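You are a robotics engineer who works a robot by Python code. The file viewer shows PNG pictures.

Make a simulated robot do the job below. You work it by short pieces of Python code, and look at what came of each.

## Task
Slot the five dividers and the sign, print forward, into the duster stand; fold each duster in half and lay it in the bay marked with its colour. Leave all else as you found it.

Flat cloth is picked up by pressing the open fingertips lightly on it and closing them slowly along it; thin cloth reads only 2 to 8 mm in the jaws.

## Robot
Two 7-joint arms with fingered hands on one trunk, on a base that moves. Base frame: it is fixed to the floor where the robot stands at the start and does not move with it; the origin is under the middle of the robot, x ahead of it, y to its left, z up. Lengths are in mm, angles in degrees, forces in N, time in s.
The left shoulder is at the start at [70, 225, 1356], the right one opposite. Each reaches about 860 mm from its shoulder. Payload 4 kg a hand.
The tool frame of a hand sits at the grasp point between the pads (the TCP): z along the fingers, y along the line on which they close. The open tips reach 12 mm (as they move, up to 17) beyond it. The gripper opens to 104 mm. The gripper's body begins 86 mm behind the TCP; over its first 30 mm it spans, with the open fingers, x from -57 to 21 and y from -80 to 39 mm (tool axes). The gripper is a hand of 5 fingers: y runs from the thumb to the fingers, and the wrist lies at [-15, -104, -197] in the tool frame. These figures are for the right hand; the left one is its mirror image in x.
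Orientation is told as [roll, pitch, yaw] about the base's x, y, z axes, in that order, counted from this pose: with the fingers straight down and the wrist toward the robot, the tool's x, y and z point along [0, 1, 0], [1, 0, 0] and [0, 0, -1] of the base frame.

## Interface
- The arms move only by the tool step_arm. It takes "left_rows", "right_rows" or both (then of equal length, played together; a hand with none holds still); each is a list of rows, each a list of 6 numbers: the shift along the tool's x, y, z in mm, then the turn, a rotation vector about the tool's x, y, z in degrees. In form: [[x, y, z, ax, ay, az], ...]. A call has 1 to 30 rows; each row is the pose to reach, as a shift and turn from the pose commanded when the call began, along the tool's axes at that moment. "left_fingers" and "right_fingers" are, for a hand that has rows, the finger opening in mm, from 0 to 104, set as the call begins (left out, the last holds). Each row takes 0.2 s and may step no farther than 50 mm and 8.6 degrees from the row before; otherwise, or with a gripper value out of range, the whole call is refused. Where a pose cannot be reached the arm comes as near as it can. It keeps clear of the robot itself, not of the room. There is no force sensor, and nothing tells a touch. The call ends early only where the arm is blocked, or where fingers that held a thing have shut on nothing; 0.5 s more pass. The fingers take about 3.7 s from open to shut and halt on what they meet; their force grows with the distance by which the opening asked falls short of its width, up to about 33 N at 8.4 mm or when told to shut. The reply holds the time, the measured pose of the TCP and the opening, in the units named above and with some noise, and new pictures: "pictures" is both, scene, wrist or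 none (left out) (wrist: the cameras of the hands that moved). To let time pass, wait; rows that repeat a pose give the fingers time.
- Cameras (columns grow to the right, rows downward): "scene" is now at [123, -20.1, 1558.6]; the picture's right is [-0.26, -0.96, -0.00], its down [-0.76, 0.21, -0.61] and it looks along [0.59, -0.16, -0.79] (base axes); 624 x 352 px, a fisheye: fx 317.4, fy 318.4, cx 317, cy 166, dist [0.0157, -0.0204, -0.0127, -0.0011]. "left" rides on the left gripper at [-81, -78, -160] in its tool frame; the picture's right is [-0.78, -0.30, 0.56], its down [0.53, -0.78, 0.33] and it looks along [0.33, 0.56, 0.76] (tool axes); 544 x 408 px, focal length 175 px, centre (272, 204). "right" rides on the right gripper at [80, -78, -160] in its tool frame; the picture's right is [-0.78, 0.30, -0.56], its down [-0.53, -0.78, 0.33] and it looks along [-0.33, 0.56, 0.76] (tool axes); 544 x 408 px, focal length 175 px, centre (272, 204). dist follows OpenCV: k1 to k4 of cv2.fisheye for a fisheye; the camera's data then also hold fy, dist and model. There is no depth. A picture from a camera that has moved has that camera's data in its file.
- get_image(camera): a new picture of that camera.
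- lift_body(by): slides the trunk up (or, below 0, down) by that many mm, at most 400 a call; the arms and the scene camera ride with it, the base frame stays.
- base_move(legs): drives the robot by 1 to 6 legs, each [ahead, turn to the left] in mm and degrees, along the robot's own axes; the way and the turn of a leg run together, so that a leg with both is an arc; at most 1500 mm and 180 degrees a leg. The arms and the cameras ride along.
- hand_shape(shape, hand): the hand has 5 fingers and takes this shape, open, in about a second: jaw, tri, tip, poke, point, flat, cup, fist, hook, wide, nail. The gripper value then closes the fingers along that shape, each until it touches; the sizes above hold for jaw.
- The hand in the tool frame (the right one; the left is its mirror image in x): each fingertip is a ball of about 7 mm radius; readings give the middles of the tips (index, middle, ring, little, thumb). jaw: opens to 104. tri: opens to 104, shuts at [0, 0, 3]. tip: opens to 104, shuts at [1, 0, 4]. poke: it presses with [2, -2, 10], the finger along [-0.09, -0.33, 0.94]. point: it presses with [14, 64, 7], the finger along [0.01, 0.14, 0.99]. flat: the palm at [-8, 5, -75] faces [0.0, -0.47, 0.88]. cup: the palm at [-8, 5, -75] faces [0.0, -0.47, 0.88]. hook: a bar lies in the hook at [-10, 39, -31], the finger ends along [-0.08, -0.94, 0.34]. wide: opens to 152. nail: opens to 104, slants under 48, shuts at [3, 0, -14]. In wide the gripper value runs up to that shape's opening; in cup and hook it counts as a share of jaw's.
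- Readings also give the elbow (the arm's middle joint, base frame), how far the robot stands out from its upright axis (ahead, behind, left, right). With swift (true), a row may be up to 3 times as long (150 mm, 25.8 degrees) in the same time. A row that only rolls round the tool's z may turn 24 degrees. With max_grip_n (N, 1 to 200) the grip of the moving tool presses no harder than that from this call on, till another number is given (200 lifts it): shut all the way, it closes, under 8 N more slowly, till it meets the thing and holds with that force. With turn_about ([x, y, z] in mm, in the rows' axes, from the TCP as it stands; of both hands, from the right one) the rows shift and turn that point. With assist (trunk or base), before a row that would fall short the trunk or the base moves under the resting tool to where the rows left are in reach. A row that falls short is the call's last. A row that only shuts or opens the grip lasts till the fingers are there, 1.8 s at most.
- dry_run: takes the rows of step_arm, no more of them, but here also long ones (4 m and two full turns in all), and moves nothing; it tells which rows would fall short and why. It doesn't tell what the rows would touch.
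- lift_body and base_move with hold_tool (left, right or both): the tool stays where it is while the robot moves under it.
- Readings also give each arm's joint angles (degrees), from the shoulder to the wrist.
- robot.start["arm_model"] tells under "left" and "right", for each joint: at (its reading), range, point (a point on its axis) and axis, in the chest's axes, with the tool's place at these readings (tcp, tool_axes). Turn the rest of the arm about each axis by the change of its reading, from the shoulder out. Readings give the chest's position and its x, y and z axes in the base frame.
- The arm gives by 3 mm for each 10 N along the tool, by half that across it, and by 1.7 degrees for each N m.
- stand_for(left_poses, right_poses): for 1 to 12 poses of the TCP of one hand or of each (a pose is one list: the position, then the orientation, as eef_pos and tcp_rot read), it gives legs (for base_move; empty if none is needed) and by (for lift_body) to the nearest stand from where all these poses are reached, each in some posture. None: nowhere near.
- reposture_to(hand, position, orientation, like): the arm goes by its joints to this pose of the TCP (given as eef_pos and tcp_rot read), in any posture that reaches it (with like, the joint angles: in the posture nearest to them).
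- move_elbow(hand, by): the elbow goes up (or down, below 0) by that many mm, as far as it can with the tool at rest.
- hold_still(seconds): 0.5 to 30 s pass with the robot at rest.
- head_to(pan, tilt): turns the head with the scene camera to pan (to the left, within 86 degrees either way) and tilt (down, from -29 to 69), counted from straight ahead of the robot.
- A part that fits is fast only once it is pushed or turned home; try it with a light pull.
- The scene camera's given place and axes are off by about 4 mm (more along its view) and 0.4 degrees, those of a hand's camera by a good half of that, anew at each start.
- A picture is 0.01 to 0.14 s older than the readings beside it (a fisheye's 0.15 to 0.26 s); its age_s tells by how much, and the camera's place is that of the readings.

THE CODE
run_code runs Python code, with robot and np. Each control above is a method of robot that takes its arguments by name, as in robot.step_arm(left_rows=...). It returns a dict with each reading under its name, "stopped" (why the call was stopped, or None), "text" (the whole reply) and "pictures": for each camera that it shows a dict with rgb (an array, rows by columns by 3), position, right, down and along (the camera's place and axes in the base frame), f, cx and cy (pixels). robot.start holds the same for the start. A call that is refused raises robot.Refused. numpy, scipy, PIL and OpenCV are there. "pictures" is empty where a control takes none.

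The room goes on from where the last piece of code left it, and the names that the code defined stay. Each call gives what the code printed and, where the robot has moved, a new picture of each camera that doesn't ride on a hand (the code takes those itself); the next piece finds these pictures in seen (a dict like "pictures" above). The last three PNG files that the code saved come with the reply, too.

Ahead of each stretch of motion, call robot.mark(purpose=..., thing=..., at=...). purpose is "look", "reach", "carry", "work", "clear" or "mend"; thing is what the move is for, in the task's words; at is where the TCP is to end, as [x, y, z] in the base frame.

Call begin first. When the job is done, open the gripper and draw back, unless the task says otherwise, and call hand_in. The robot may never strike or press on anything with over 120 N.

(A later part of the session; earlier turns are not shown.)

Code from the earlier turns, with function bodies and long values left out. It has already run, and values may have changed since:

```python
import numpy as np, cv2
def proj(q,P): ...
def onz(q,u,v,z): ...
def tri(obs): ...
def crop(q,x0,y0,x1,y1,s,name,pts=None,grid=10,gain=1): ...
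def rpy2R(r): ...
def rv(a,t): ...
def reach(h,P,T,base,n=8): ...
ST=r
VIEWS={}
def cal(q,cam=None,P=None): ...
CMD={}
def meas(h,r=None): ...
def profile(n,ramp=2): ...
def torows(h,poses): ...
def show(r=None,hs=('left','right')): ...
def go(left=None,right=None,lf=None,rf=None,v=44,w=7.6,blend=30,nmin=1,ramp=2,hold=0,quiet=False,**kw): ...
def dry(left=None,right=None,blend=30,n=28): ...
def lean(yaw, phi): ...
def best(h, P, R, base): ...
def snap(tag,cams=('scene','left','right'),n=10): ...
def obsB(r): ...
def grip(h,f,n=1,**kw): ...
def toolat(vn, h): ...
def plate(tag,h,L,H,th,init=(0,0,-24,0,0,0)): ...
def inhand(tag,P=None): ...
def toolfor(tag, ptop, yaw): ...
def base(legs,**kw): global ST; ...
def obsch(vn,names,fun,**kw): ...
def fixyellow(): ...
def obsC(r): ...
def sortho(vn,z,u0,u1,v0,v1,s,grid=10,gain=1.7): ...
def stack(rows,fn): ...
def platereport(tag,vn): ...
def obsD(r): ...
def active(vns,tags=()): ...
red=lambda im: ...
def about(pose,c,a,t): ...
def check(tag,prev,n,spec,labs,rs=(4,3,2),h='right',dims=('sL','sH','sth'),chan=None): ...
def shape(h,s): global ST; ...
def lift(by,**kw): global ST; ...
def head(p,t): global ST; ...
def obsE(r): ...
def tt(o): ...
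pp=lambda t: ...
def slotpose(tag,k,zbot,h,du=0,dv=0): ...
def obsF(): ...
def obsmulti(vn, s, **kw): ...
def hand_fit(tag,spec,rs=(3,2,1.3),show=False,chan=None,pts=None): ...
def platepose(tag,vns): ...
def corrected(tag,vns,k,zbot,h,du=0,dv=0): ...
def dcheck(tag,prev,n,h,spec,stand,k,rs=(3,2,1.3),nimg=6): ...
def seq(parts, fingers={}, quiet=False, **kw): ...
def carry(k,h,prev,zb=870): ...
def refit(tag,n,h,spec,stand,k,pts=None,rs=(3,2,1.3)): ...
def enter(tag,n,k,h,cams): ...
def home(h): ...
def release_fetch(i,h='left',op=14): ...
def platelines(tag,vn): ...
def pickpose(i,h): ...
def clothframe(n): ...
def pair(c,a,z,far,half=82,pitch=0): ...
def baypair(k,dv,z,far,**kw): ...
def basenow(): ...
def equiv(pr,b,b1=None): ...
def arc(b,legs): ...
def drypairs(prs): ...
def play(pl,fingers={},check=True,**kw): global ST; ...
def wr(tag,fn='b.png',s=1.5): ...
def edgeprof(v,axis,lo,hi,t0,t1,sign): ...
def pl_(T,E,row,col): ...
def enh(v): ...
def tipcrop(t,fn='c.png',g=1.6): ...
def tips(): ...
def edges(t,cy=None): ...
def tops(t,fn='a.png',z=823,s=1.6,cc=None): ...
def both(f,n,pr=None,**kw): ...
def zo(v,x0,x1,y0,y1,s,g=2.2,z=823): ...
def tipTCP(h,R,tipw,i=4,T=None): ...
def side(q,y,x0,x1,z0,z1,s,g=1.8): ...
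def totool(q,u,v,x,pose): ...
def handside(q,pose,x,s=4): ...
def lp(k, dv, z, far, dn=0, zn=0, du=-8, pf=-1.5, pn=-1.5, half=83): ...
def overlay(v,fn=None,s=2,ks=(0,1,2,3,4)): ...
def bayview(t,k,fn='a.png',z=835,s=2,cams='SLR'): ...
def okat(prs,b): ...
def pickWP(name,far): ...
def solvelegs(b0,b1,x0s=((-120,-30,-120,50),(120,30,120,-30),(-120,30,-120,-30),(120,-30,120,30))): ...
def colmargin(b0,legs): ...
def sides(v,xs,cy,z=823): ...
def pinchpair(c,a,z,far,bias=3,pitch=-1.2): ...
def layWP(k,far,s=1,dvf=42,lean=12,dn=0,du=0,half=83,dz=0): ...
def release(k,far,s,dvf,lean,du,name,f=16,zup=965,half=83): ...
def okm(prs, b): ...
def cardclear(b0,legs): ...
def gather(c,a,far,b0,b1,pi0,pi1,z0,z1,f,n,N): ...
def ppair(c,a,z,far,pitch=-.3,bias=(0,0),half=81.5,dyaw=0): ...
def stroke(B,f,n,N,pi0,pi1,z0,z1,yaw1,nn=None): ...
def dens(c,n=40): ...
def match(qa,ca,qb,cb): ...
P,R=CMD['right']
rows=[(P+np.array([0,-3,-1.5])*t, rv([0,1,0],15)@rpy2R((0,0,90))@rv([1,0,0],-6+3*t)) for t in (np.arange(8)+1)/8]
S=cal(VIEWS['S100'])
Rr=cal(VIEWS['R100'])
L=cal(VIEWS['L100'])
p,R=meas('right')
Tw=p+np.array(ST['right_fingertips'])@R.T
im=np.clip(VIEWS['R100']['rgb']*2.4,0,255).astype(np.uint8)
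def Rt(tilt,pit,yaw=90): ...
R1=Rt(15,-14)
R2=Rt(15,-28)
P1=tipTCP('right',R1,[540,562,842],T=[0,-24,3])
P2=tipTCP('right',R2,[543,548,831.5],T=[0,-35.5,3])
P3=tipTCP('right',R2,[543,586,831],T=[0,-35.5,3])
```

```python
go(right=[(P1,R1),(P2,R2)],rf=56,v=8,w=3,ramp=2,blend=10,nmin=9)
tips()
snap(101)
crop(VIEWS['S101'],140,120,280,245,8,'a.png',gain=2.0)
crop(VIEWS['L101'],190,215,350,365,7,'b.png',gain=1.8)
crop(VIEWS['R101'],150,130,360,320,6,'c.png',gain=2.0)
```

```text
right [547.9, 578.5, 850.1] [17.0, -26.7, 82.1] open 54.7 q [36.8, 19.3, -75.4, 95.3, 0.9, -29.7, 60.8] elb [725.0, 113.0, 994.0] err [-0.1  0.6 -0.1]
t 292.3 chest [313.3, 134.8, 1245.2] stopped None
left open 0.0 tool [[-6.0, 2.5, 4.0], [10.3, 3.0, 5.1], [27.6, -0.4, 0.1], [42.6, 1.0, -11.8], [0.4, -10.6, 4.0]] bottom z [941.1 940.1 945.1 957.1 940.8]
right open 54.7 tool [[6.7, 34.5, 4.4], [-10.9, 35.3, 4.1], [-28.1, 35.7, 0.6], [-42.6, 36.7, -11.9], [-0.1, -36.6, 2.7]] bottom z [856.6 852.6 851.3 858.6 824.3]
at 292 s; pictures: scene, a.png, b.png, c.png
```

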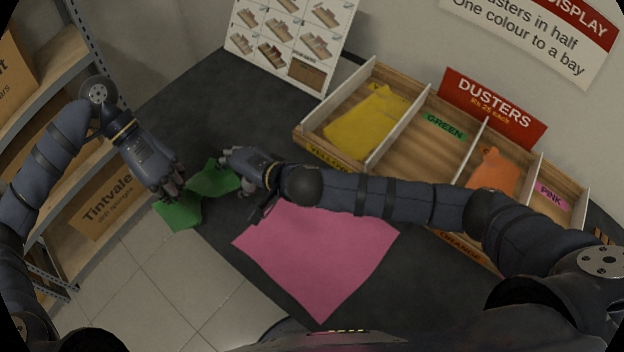

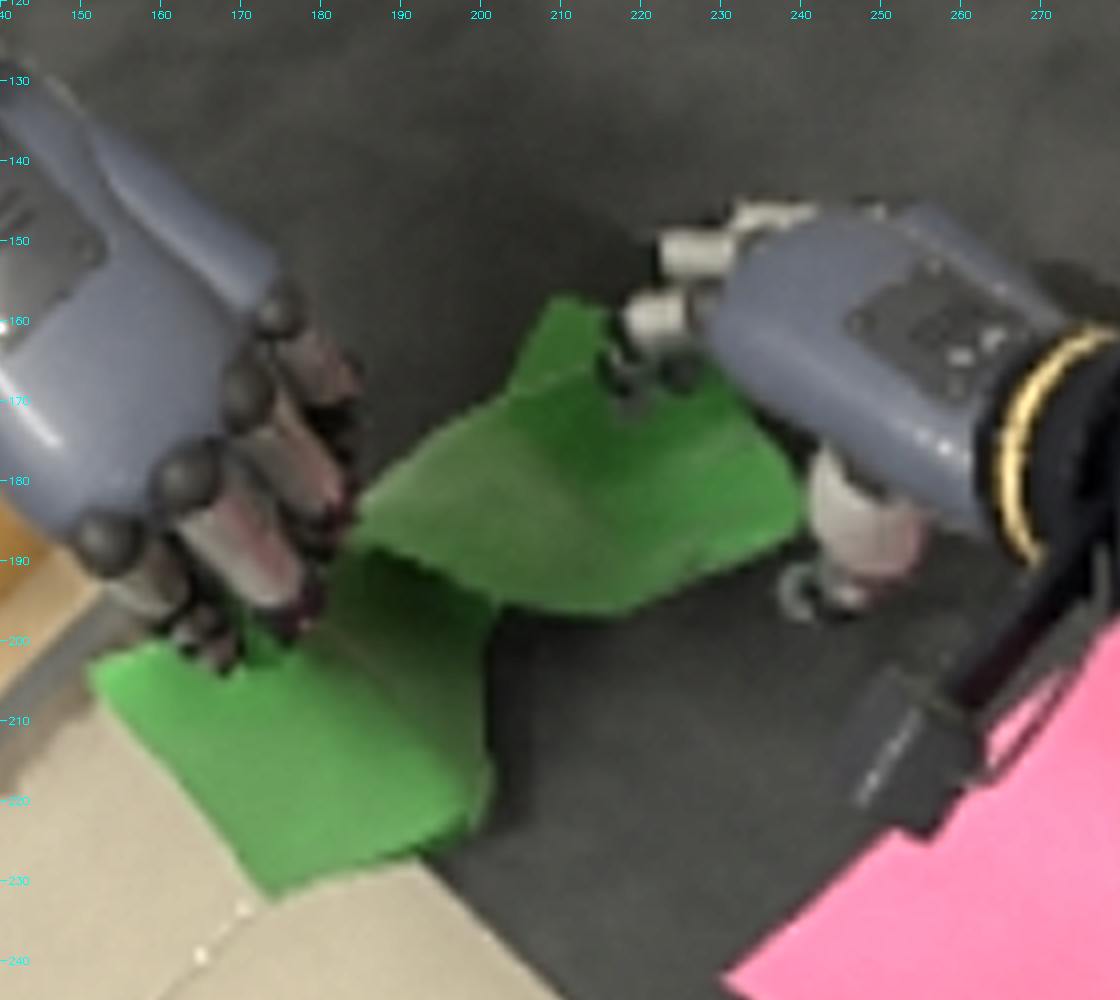

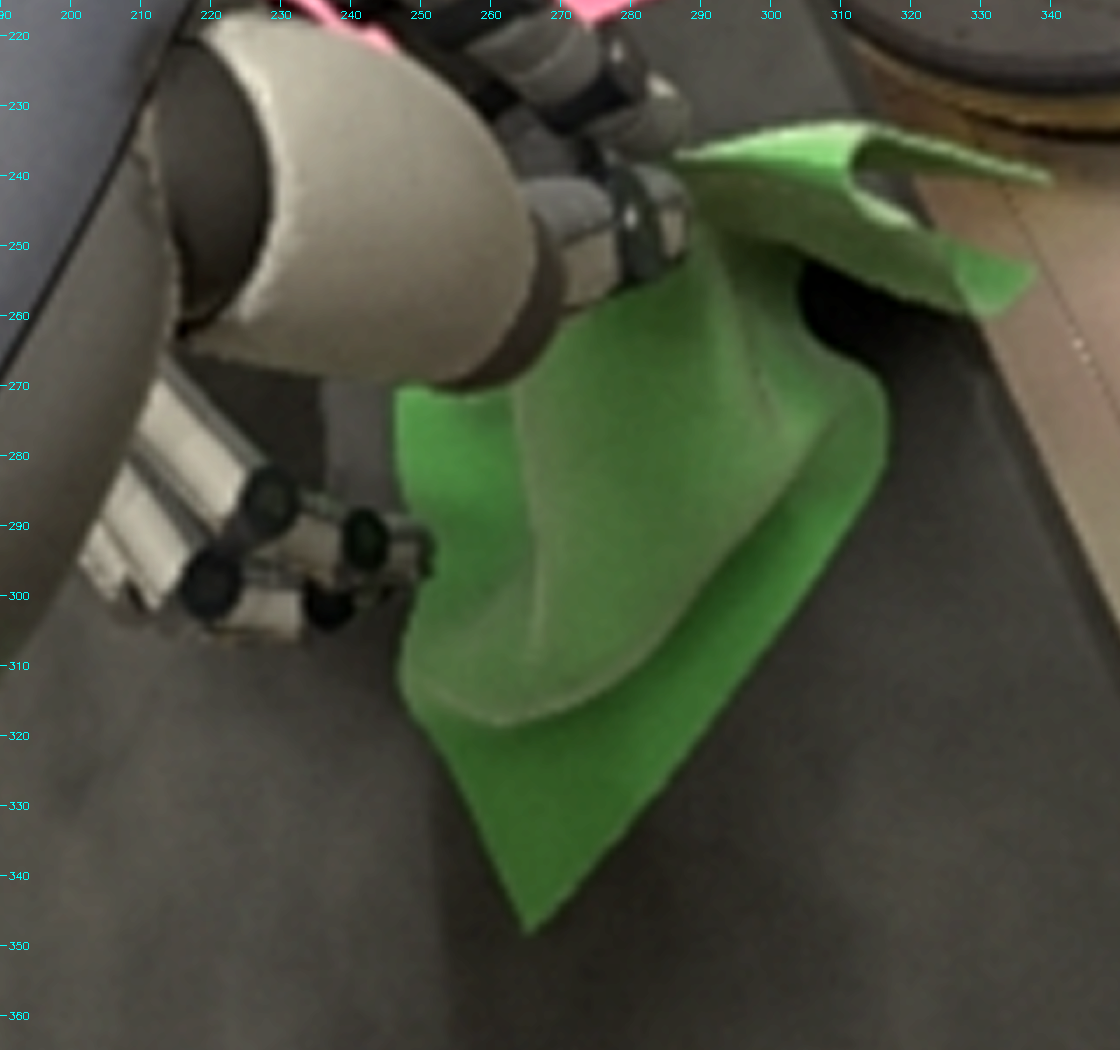

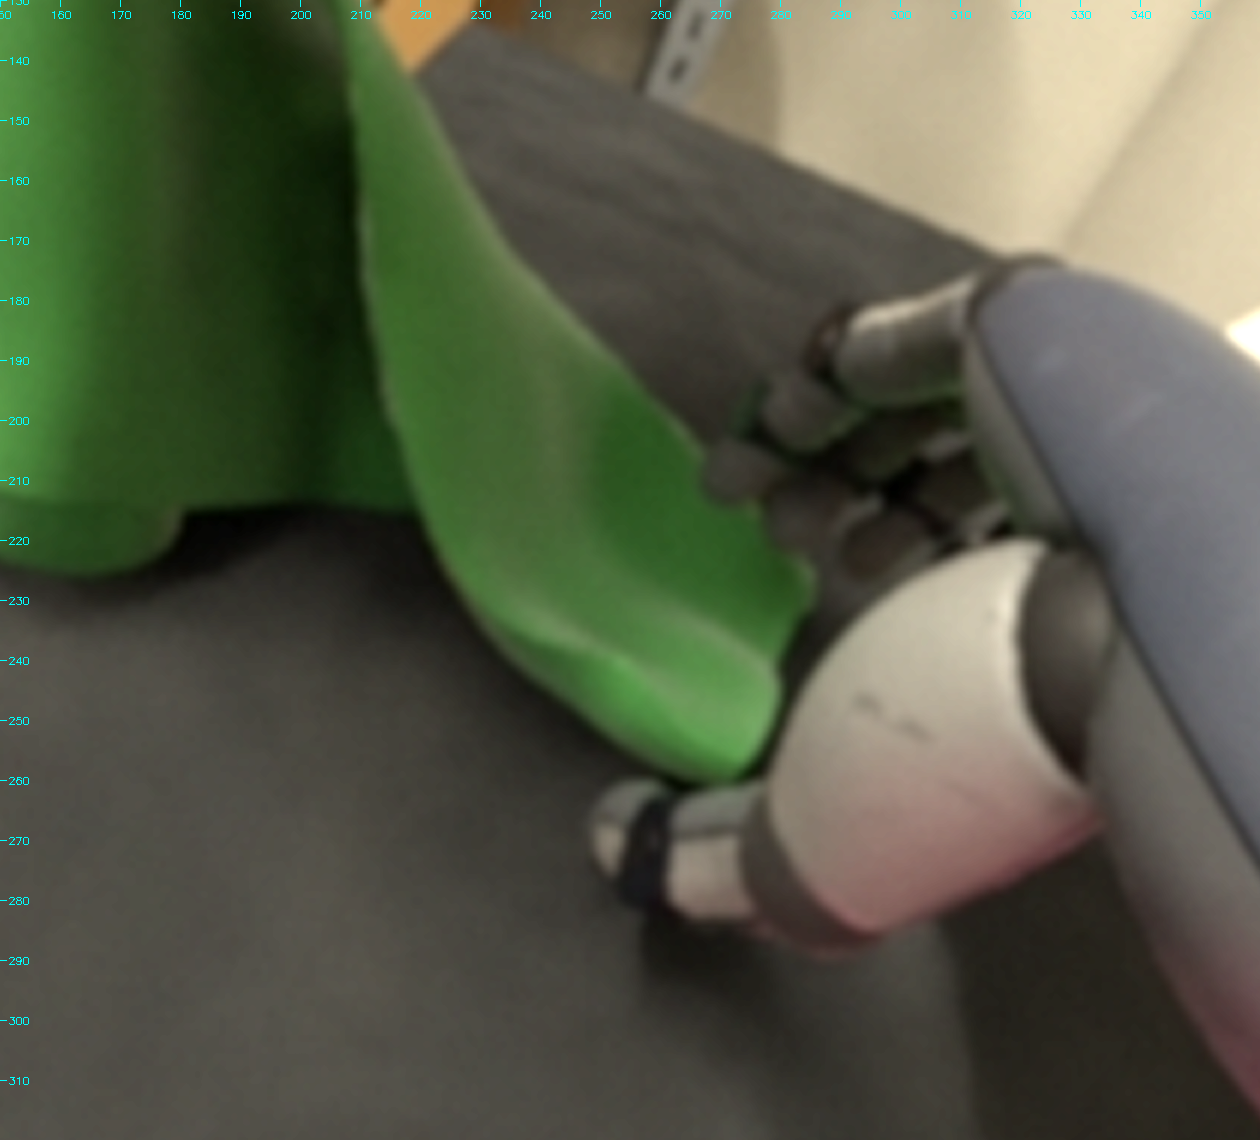

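```python
S=cal(VIEWS['S101']);L=cal(VIEWS['L101']);Rr=cal(VIEWS['R101'])
Sr=[(184,187.5),(192,190.5),(201,195),(210,196.8),(218,196),(225,192.5),(233,189.3),(239,186.5),(240.5,183)]
for o in match(Rr,[(208,140),(210,170),(215,198),(222,220),(230,234),(240,245),(255,256),(266,260.5),(273,259)],S,Sr):print(o)
print('corner',tri([(S,209.5,157),(L,265.5,348.5)]))
Lh=[(265.5,348.5),(256,329),(249,317),(246.5,311),(249,299),(247.5,287),(246,277),(246.5,270.5)]
Rh=[(286,229),(281,237),(279.5,243),(279.5,248),(277,254),(273,259)]
Sh=[(228,165),(232,171),(237,176),(240,181),(240,185.5)]
for o in match(Rr,Rh,L,Lh):print(o)
for o in match(S,Sh,L,Lh):print(o)
```

```text
((208, 140), [209.1, 196.6], [474.7, 529.6, 942.0], np.float64(0.0))
((210, 170), [204.8, 195.8], [474.4, 556.6, 912.5], np.float64(0.0))
((215, 198), [192.4, 190.7], [474.2, 643.0, 831.0], np.float64(0.0))
((222, 220), [213.4, 196.5], [494.2, 578.8, 852.4], np.float64(0.1))
((230, 234), [219.0, 195.5], [507.4, 581.4, 834.7], np.float64(0.1))
((240, 245), [224.6, 192.7], [523.8, 586.6, 817.6], np.float64(0.0))
((255, 256), [233.6, 189.0], [544.1, 577.1, 817.5], np.float64(0.0))
((266, 260.5), [238.8, 186.6], [554.0, 566.0, 828.1], np.float64(0.1))
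((273, 259), [240.3, 183.5], [560.2, 566.0, 833.4], np.float64(0.0))
corner (array([565.4, 690.1, 819.5]), [[-0.0, 0.1], [-0.1, 0.1]])
((286, 229), [247.9, 314.3], [584.8, 635.5, 826.4], np.float64(0.0))
((281, 237), [248.9, 298.1], [574.2, 611.4, 828.8], np.float64(0.0))
((279.5, 243), [247.5, 287.0], [568.9, 593.5, 833.8], np.float64(0.1))
((279.5, 248), [246.8, 282.2], [568.6, 584.9, 834.0], np.float64(0.0))
((277, 254), [246.3, 273.6], [563.2, 570.7, 837.7], np.float64(0.0))
((273, 259), [246.5, 270.5], [560.7, 564.8, 836.0], np.float64(5.2))
((228, 165), [247.4, 306.5], [575.5, 624.5, 834.8], np.float64(0.3))
((232, 171), [248.4, 294.5], [570.9, 606.1, 832.4], np.float64(0.2))
((237, 176), [246.9, 283.0], [568.9, 586.2, 833.6], np.float64(0.0))
((240, 181), [246.3, 272.8], [563.3, 569.1, 837.0], np.float64(0.1))
((240, 185.5), [246.5, 270.5], [558.6, 563.8, 836.1], np.float64(11.5))
at 292 s; pictures: none, as the robot has not moved
```

```python
R3=Rt(24,-28);P3=tipTCP('right',R3,[524,547,834],T=[0,-41,3])
PL,RL=CMD['left']
go(left=[(PL+[5,0,33],RL)],right=[(P3,R3)],rf=66,v=6,w=3,ramp=2,nmin=7)
tips()
snap(102)
crop(VIEWS['S102'],130,120,270,245,8,'a.png',gain=2.0)
crop(VIEWS['L102'],190,205,350,355,7,'b.png',gain=1.8)
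crop(VIEWS['R102'],150,130,360,320,6,'c.png',gain=2.0)
```

```text
left [422.7, 589.6, 984.9] [0.2, -1.5, -87.7] open 0.0 q [55.0, 53.6, -54.6, 101.6, 110.5, -100.2, -87.8] elb [130.0, 644.0, 1135.0] err [-0.3  1.6 -0.1]
right [532.4, 583.0, 853.5] [26.5, -25.4, 77.9] open 65.2 q [35.8, 18.4, -74.2, 93.5, 5.2, -25.2, 63.4] elb [719.0, 114.0, 990.0] err [-0.5  1.2 -0.5]
t 294.3 chest [313.3, 134.9, 1245.2] stopped None
left open 0.0 tool [[-6.0, 2.5, 4.0], [10.3, 3.0, 5.1], [27.6, -0.4, 0.1], [42.6, 1.0, -11.8], [0.4, -10.6, 4.0]] bottom z [973.9 972.9 977.9 989.9 973.6]
right open 65.2 tool [[6.0, 40.4, 4.4], [-11.8, 40.6, 3.6], [-28.1, 40.0, 0.5], [-41.8, 42.3, -12.7], [-0.6, -40.7, 3.1]] bottom z [862.7 856.2 851.9 858.1 826.3]
at 294 s; pictures: scene, a.png, b.png, c.png
```

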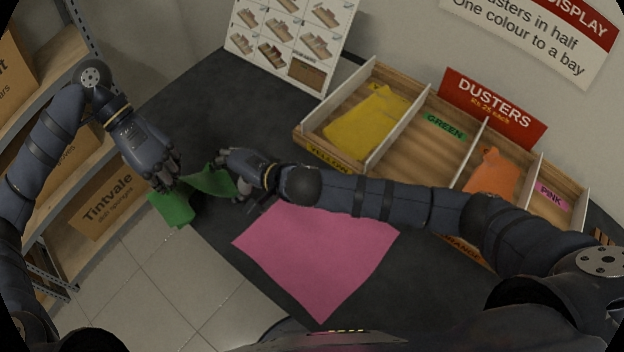

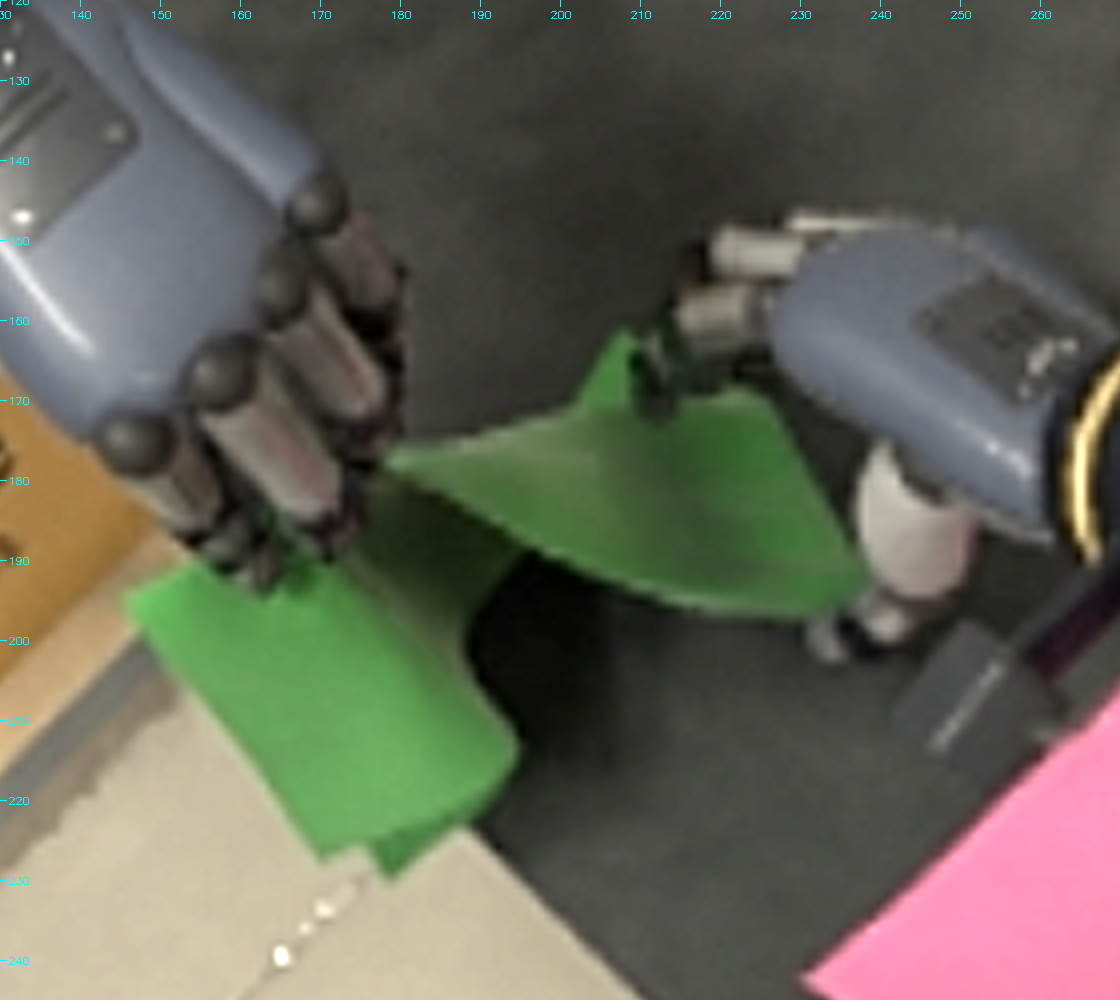

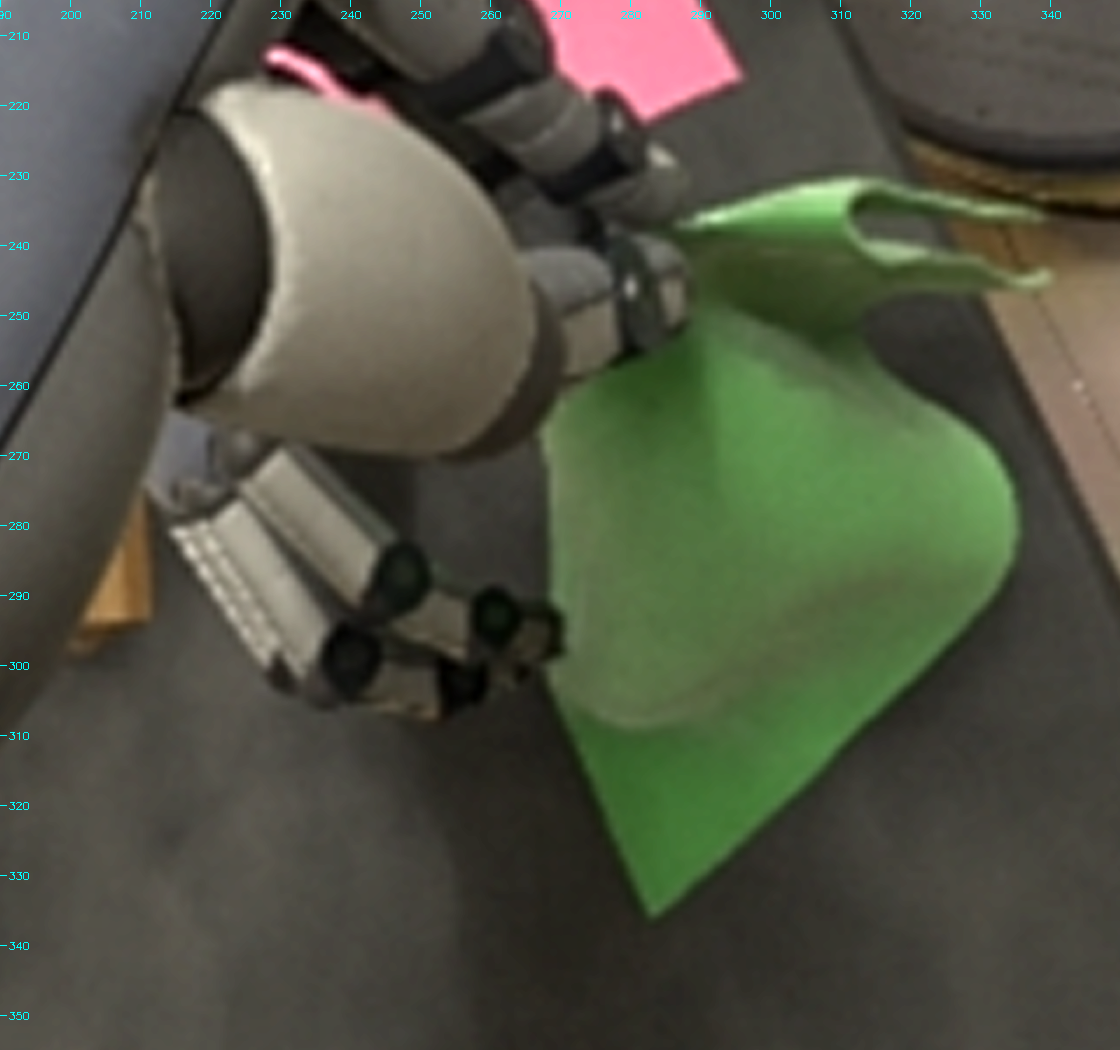

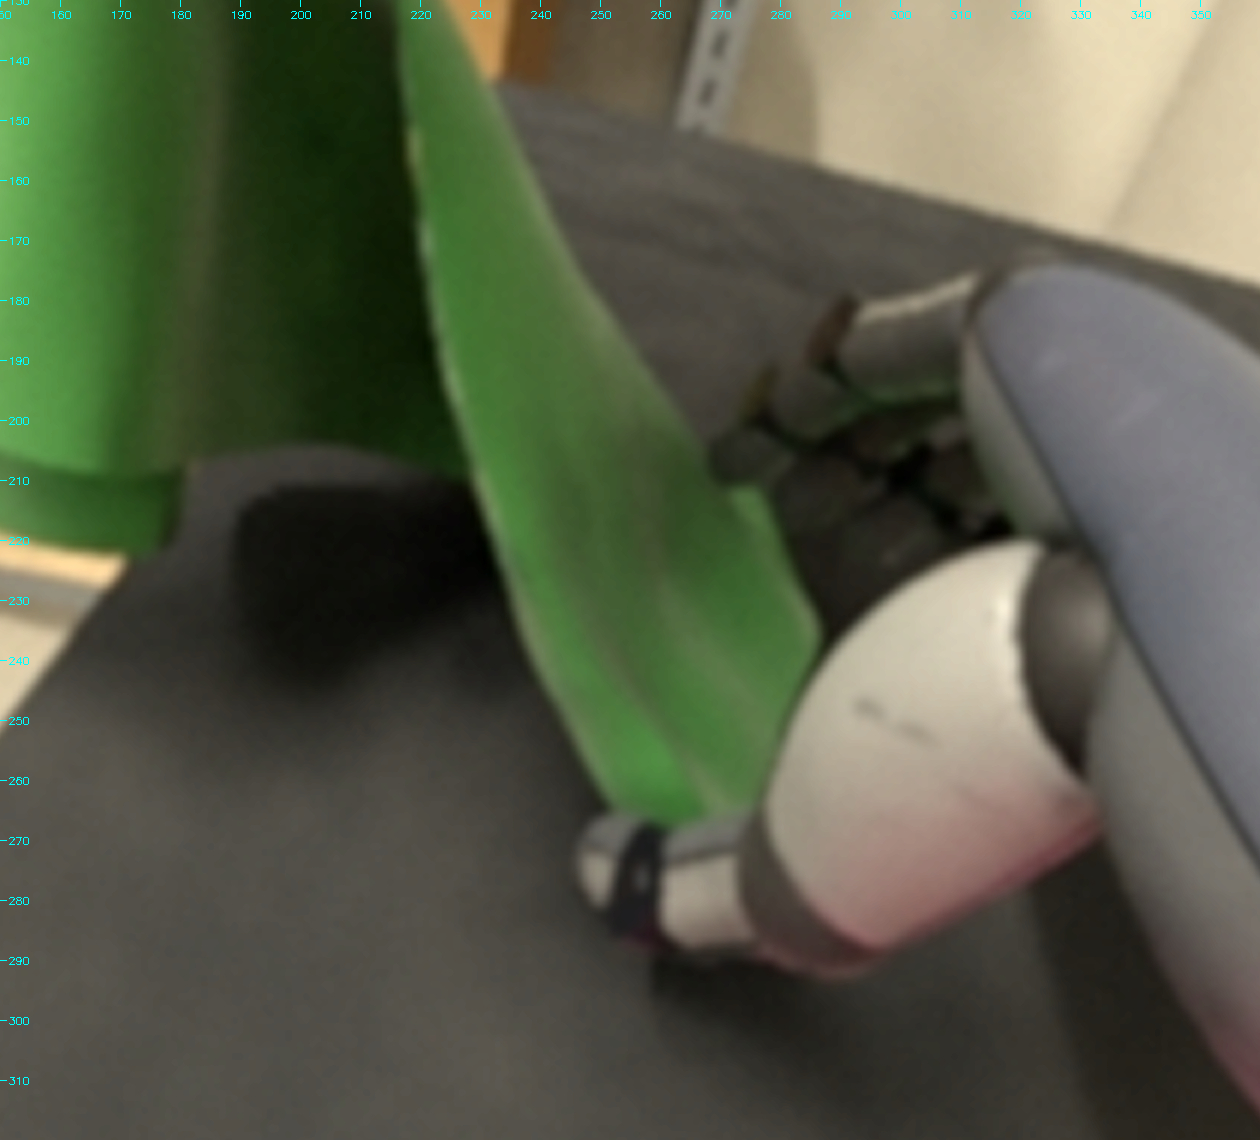

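```python
S=cal(VIEWS['S102']);L=cal(VIEWS['L102']);Rr=cal(VIEWS['R102']);print(Rr['position'])
Sr=[(179,179),(188,184),(197,189),(206,193.5),(215,196),(224,197.3),(231,197.3),(236,195)]
for o in match(S,Sr,Rr,[(215,120),(216,135),(219,160),(223,188),(230,215),(238,240),(246,256),(252,265),(258,272)]):print(o)
print('corner',tri([(S,208,161),(L,283,336.5)]))
Sh=[(224,168.7),(227,171),(230,177),(234,185),(238,191.5)]
Rh=[(272,211),(277,211.5),(281,224),(286.5,235),(284,243),(279,262)]
for o in match(S,Sh,Rr,Rh):print(o)
p,R=meas('right');print((p+np.array(ST['right_fingertips'])@R.T).round(1))
print([onz(S,*u,828).round(0) for u in Sh])
print('near corners',tri([(S,170.5,228),(L,339,235.5)]),tri([(S,179,230.5),(L,340,244.5)]),tri([(S,145.5,194.5),(L,311.5,235)]))
```

```text
[500.2483617  439.75927055 983.20699168]
((179, 179), [215.7, 130.9], [459.1, 607.1, 942.9], np.float64(0.1))
((188, 184), [245.8, 255.6], [570.0, 1212.5, 91.1], np.float64(0.0))
((197, 189), [242.0, 248.0], [516.3, 802.1, 593.7], np.float64(0.0))
((206, 193.5), [238.0, 240.0], [499.6, 648.1, 775.2], np.float64(1.9))
((215, 196), [238.0, 240.0], [500.0, 586.5, 836.8], np.float64(0.6))
((224, 197.3), [245.8, 255.6], [512.1, 570.6, 832.1], np.float64(0.0))
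((231, 197.3), [254.2, 267.6], [523.2, 560.4, 828.1], np.float64(0.1))
((236, 195), [258.0, 272.0], [528.3, 546.5, 842.5], np.float64(21.3))
corner (array([554.6, 684.1, 818.7]), [[-0.0, 0.4], [-0.4, 0.4]])
((224, 168.7), [286.0, 233.9], [566.3, 634.7, 819.8], np.float64(0.3))
((227, 171), [279.8, 259.2], [610.2, 733.0, 654.3], np.float64(0.0))
((230, 177), [282.6, 248.2], [560.9, 608.2, 816.3], np.float64(0.0))
((234, 185), [285.4, 232.8], [530.3, 530.5, 908.0], np.float64(0.3))
((238, 191.5), [284.7, 231.4], [519.1, 498.3, 935.4], np.float64(0.2))
[[533.  620.7 869.7]
 [549.6 620.5 863.2]
 [565.5 618.6 858.9]
 [583.2 614.4 865.1]
 [524.1 548.5 833.3]]
[array([564., 629., 828.]), array([564., 619., 828.]), array([558., 601., 828.]), array([549., 578., 828.]), array([544., 558., 828.])]
near corners (array([379.2, 583.8, 874.4]), [[-0.2, 0.3], [-0.4, 0.3]]) (array([388.8, 586.8, 839.4]), [[0.0, -0.0], [0.0, -0.0]]) (array([388.4, 604.8, 980.3]), [[-0.4, 0.7], [-1.2, 0.9]])
at 294 s; pictures: none, as the robot has not moved
```

```python
Pa=tipTCP('right',R3,[505,553,831],T=[0,-41,3]);Pb=tipTCP('right',R3,[503,594,830.8],T=[0,-22.5,3]);print(Pa,Pb)
go(right=[(Pa,R3)],v=7,nmin=3,ramp=1,quiet=True)
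rows=[(Pa+(Pb-Pa)*min(1,(i+1)/6),R3) for i in range(7)]
play({'right':rows},{'right':30},max_grip_n=12)
show(hs=('right',));tips()
snap(103)
crop(VIEWS['S103'],130,120,270,245,8,'a.png',gain=2.0)
crop(VIEWS['L103'],190,205,350,355,7,'b.png',gain=1.8)
crop(VIEWS['R103'],150,130,360,320,6,'c.png',gain=2.0)
```

```text
[513.90638421 587.79243662 851.00406645] [508.37378539 612.45790615 842.8697196 ]
right [508.1, 613.1, 842.4] [26.5, -25.4, 77.9] open 19.4 q [35.4, 11.3, -73.8, 86.1, 3.5, -24.4, 62.6] elb [692.0, 143.0, 982.0] err [-0.3  0.6 -0.5]
t 297.5 chest [313.4, 134.8, 1245.2] stopped None
left open 0.0 tool [[-6.0, 2.5, 4.0], [10.3, 3.0, 5.1], [27.6, -0.4, 0.1], [42.6, 1.0, -11.8], [0.4, -10.6, 4.0]] bottom z [973.8 972.8 977.8 989.8 973.5]
right open 19.4 tool [[6.0, 13.7, 3.7], [-11.8, 14.8, 3.0], [-27.7, 11.0, -0.2], [-43.3, 12.6, -10.9], [0.2, -17.3, 1.9]] bottom z [840.7 834.6 829.1 832.2 826.5]
at 298 s; pictures: scene, a.png, b.png, c.png
```

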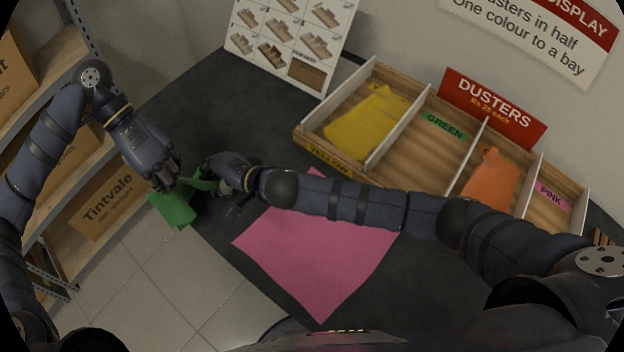

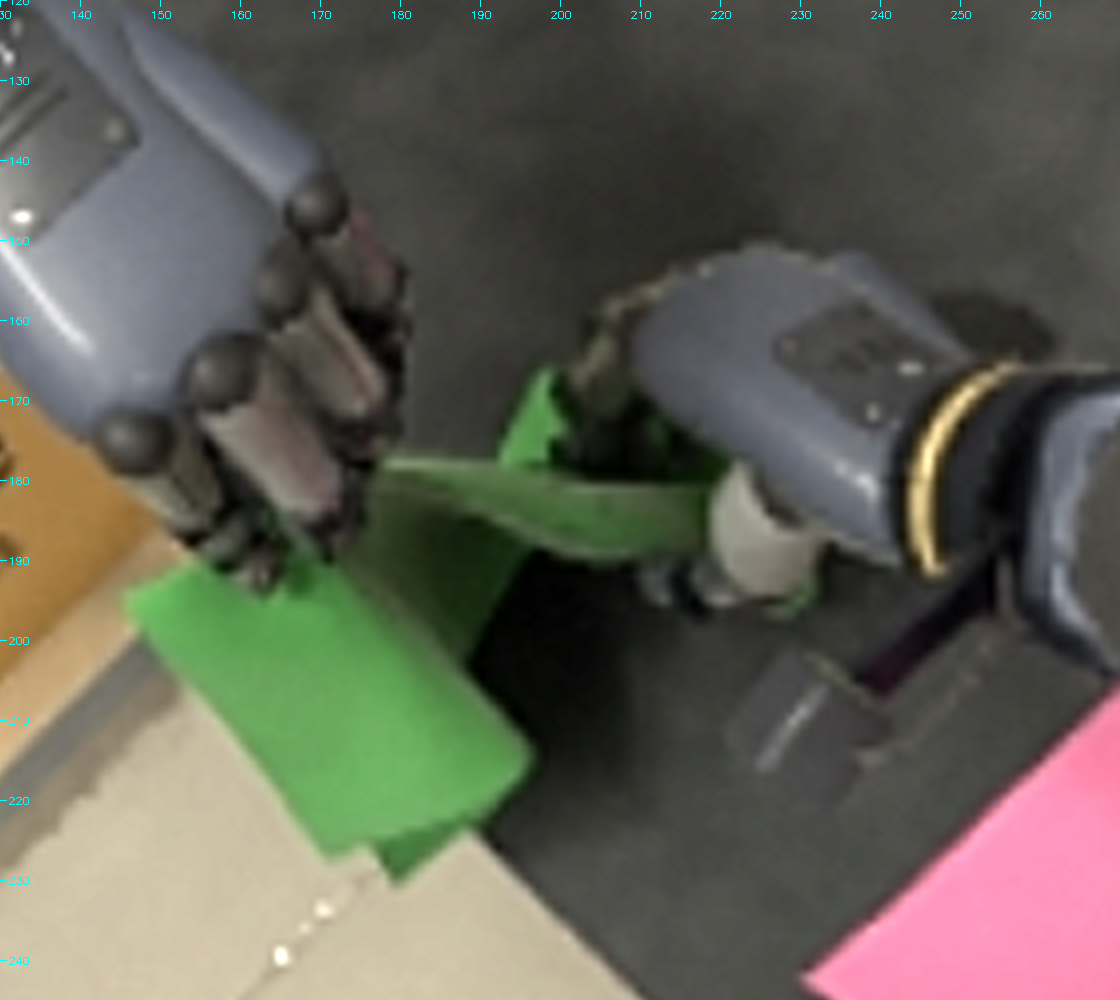

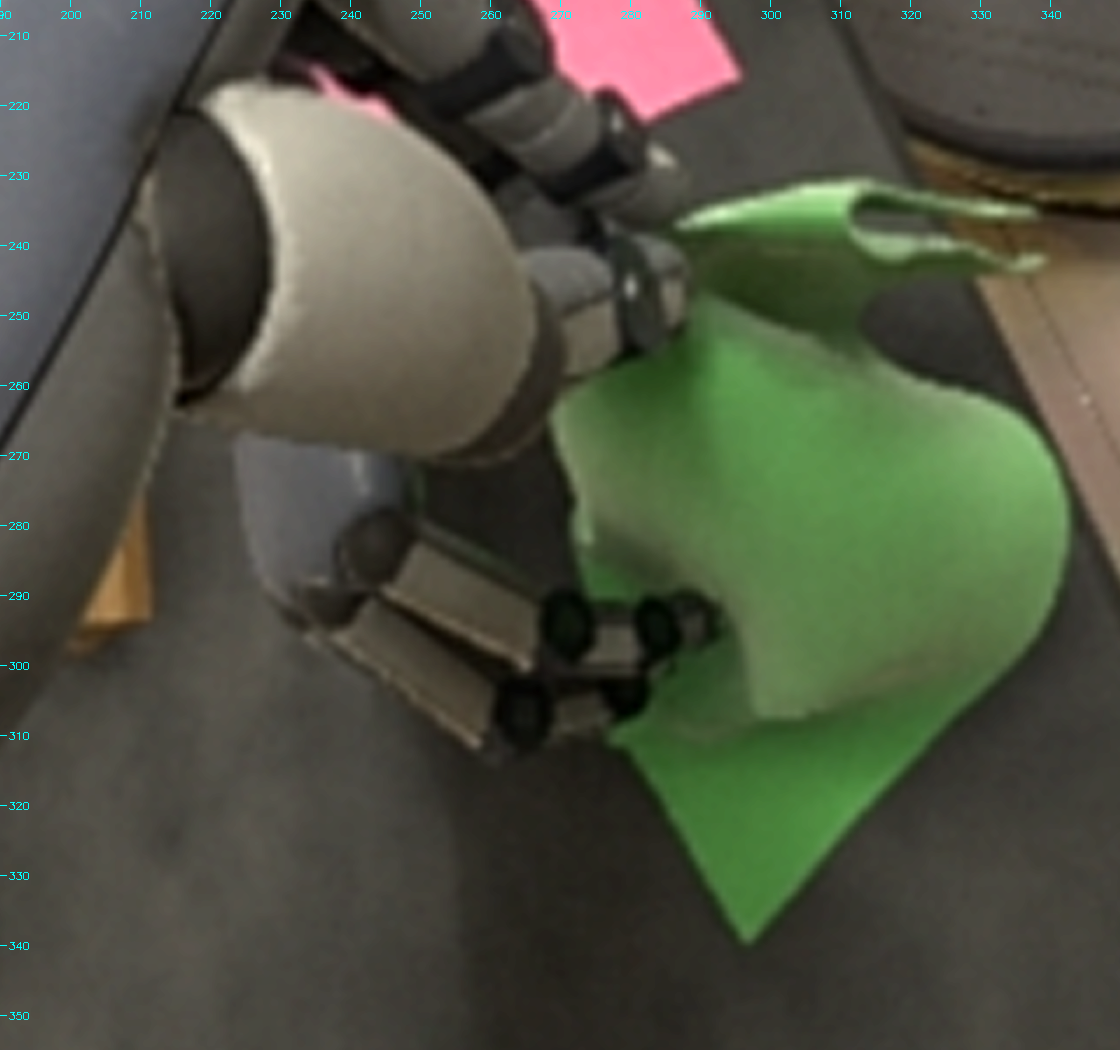

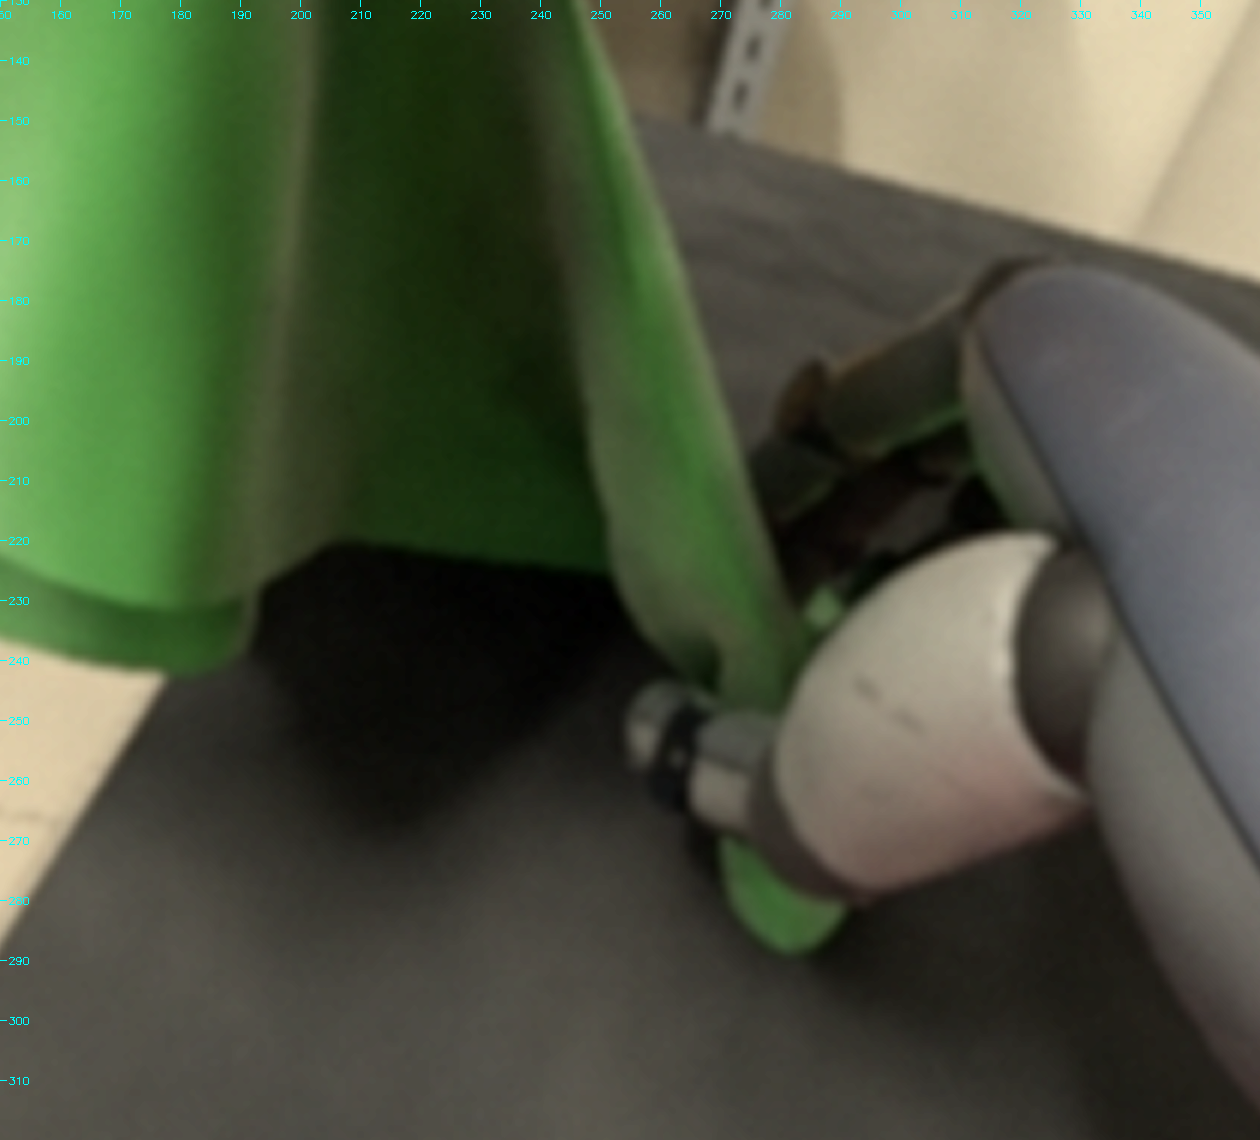

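```python
P,R=CMD['right']
try: play({'right':[(P+[0,-1,-1],R)]*6},{'right':0},max_grip_n=15)
except RuntimeError as e: print(e)
show(hs=('right',));tips()
snap(104)
crop(VIEWS['S104'],130,120,270,245,8,'a.png',gain=2.0)
crop(VIEWS['L104'],190,205,350,355,7,'b.png',gain=1.8)
crop(VIEWS['R104'],150,130,360,320,6,'c.png',gain=2.0)
```

```text
right [507.9, 612.6, 841.7] [26.5, -25.4, 77.9] open 4.0 q [35.2, 11.4, -73.7, 86.1, 3.4, -24.3, 62.6] elb [691.0, 142.0, 981.0] err [-0.5  1.1 -0.2]
t 299.3 chest [313.3, 134.9, 1245.2] stopped None
left open 0.0 tool [[-6.0, 2.5, 4.0], [10.3, 3.0, 5.1], [27.6, -0.4, 0.1], [42.6, 1.0, -11.8], [0.4, -10.6, 4.0]] bottom z [973.7 972.7 977.7 989.7 973.4]
right open 4.0 tool [[6.5, 7.2, 4.1], [-11.0, 6.2, 3.4], [-27.8, 3.7, 0.1], [-43.0, 5.1, -12.3], [0.1, -7.3, 0.8]] bottom z [837.1 830.2 825.  829.5 831. ]
at 300 s; pictures: scene, a.png, b.png, c.png
```

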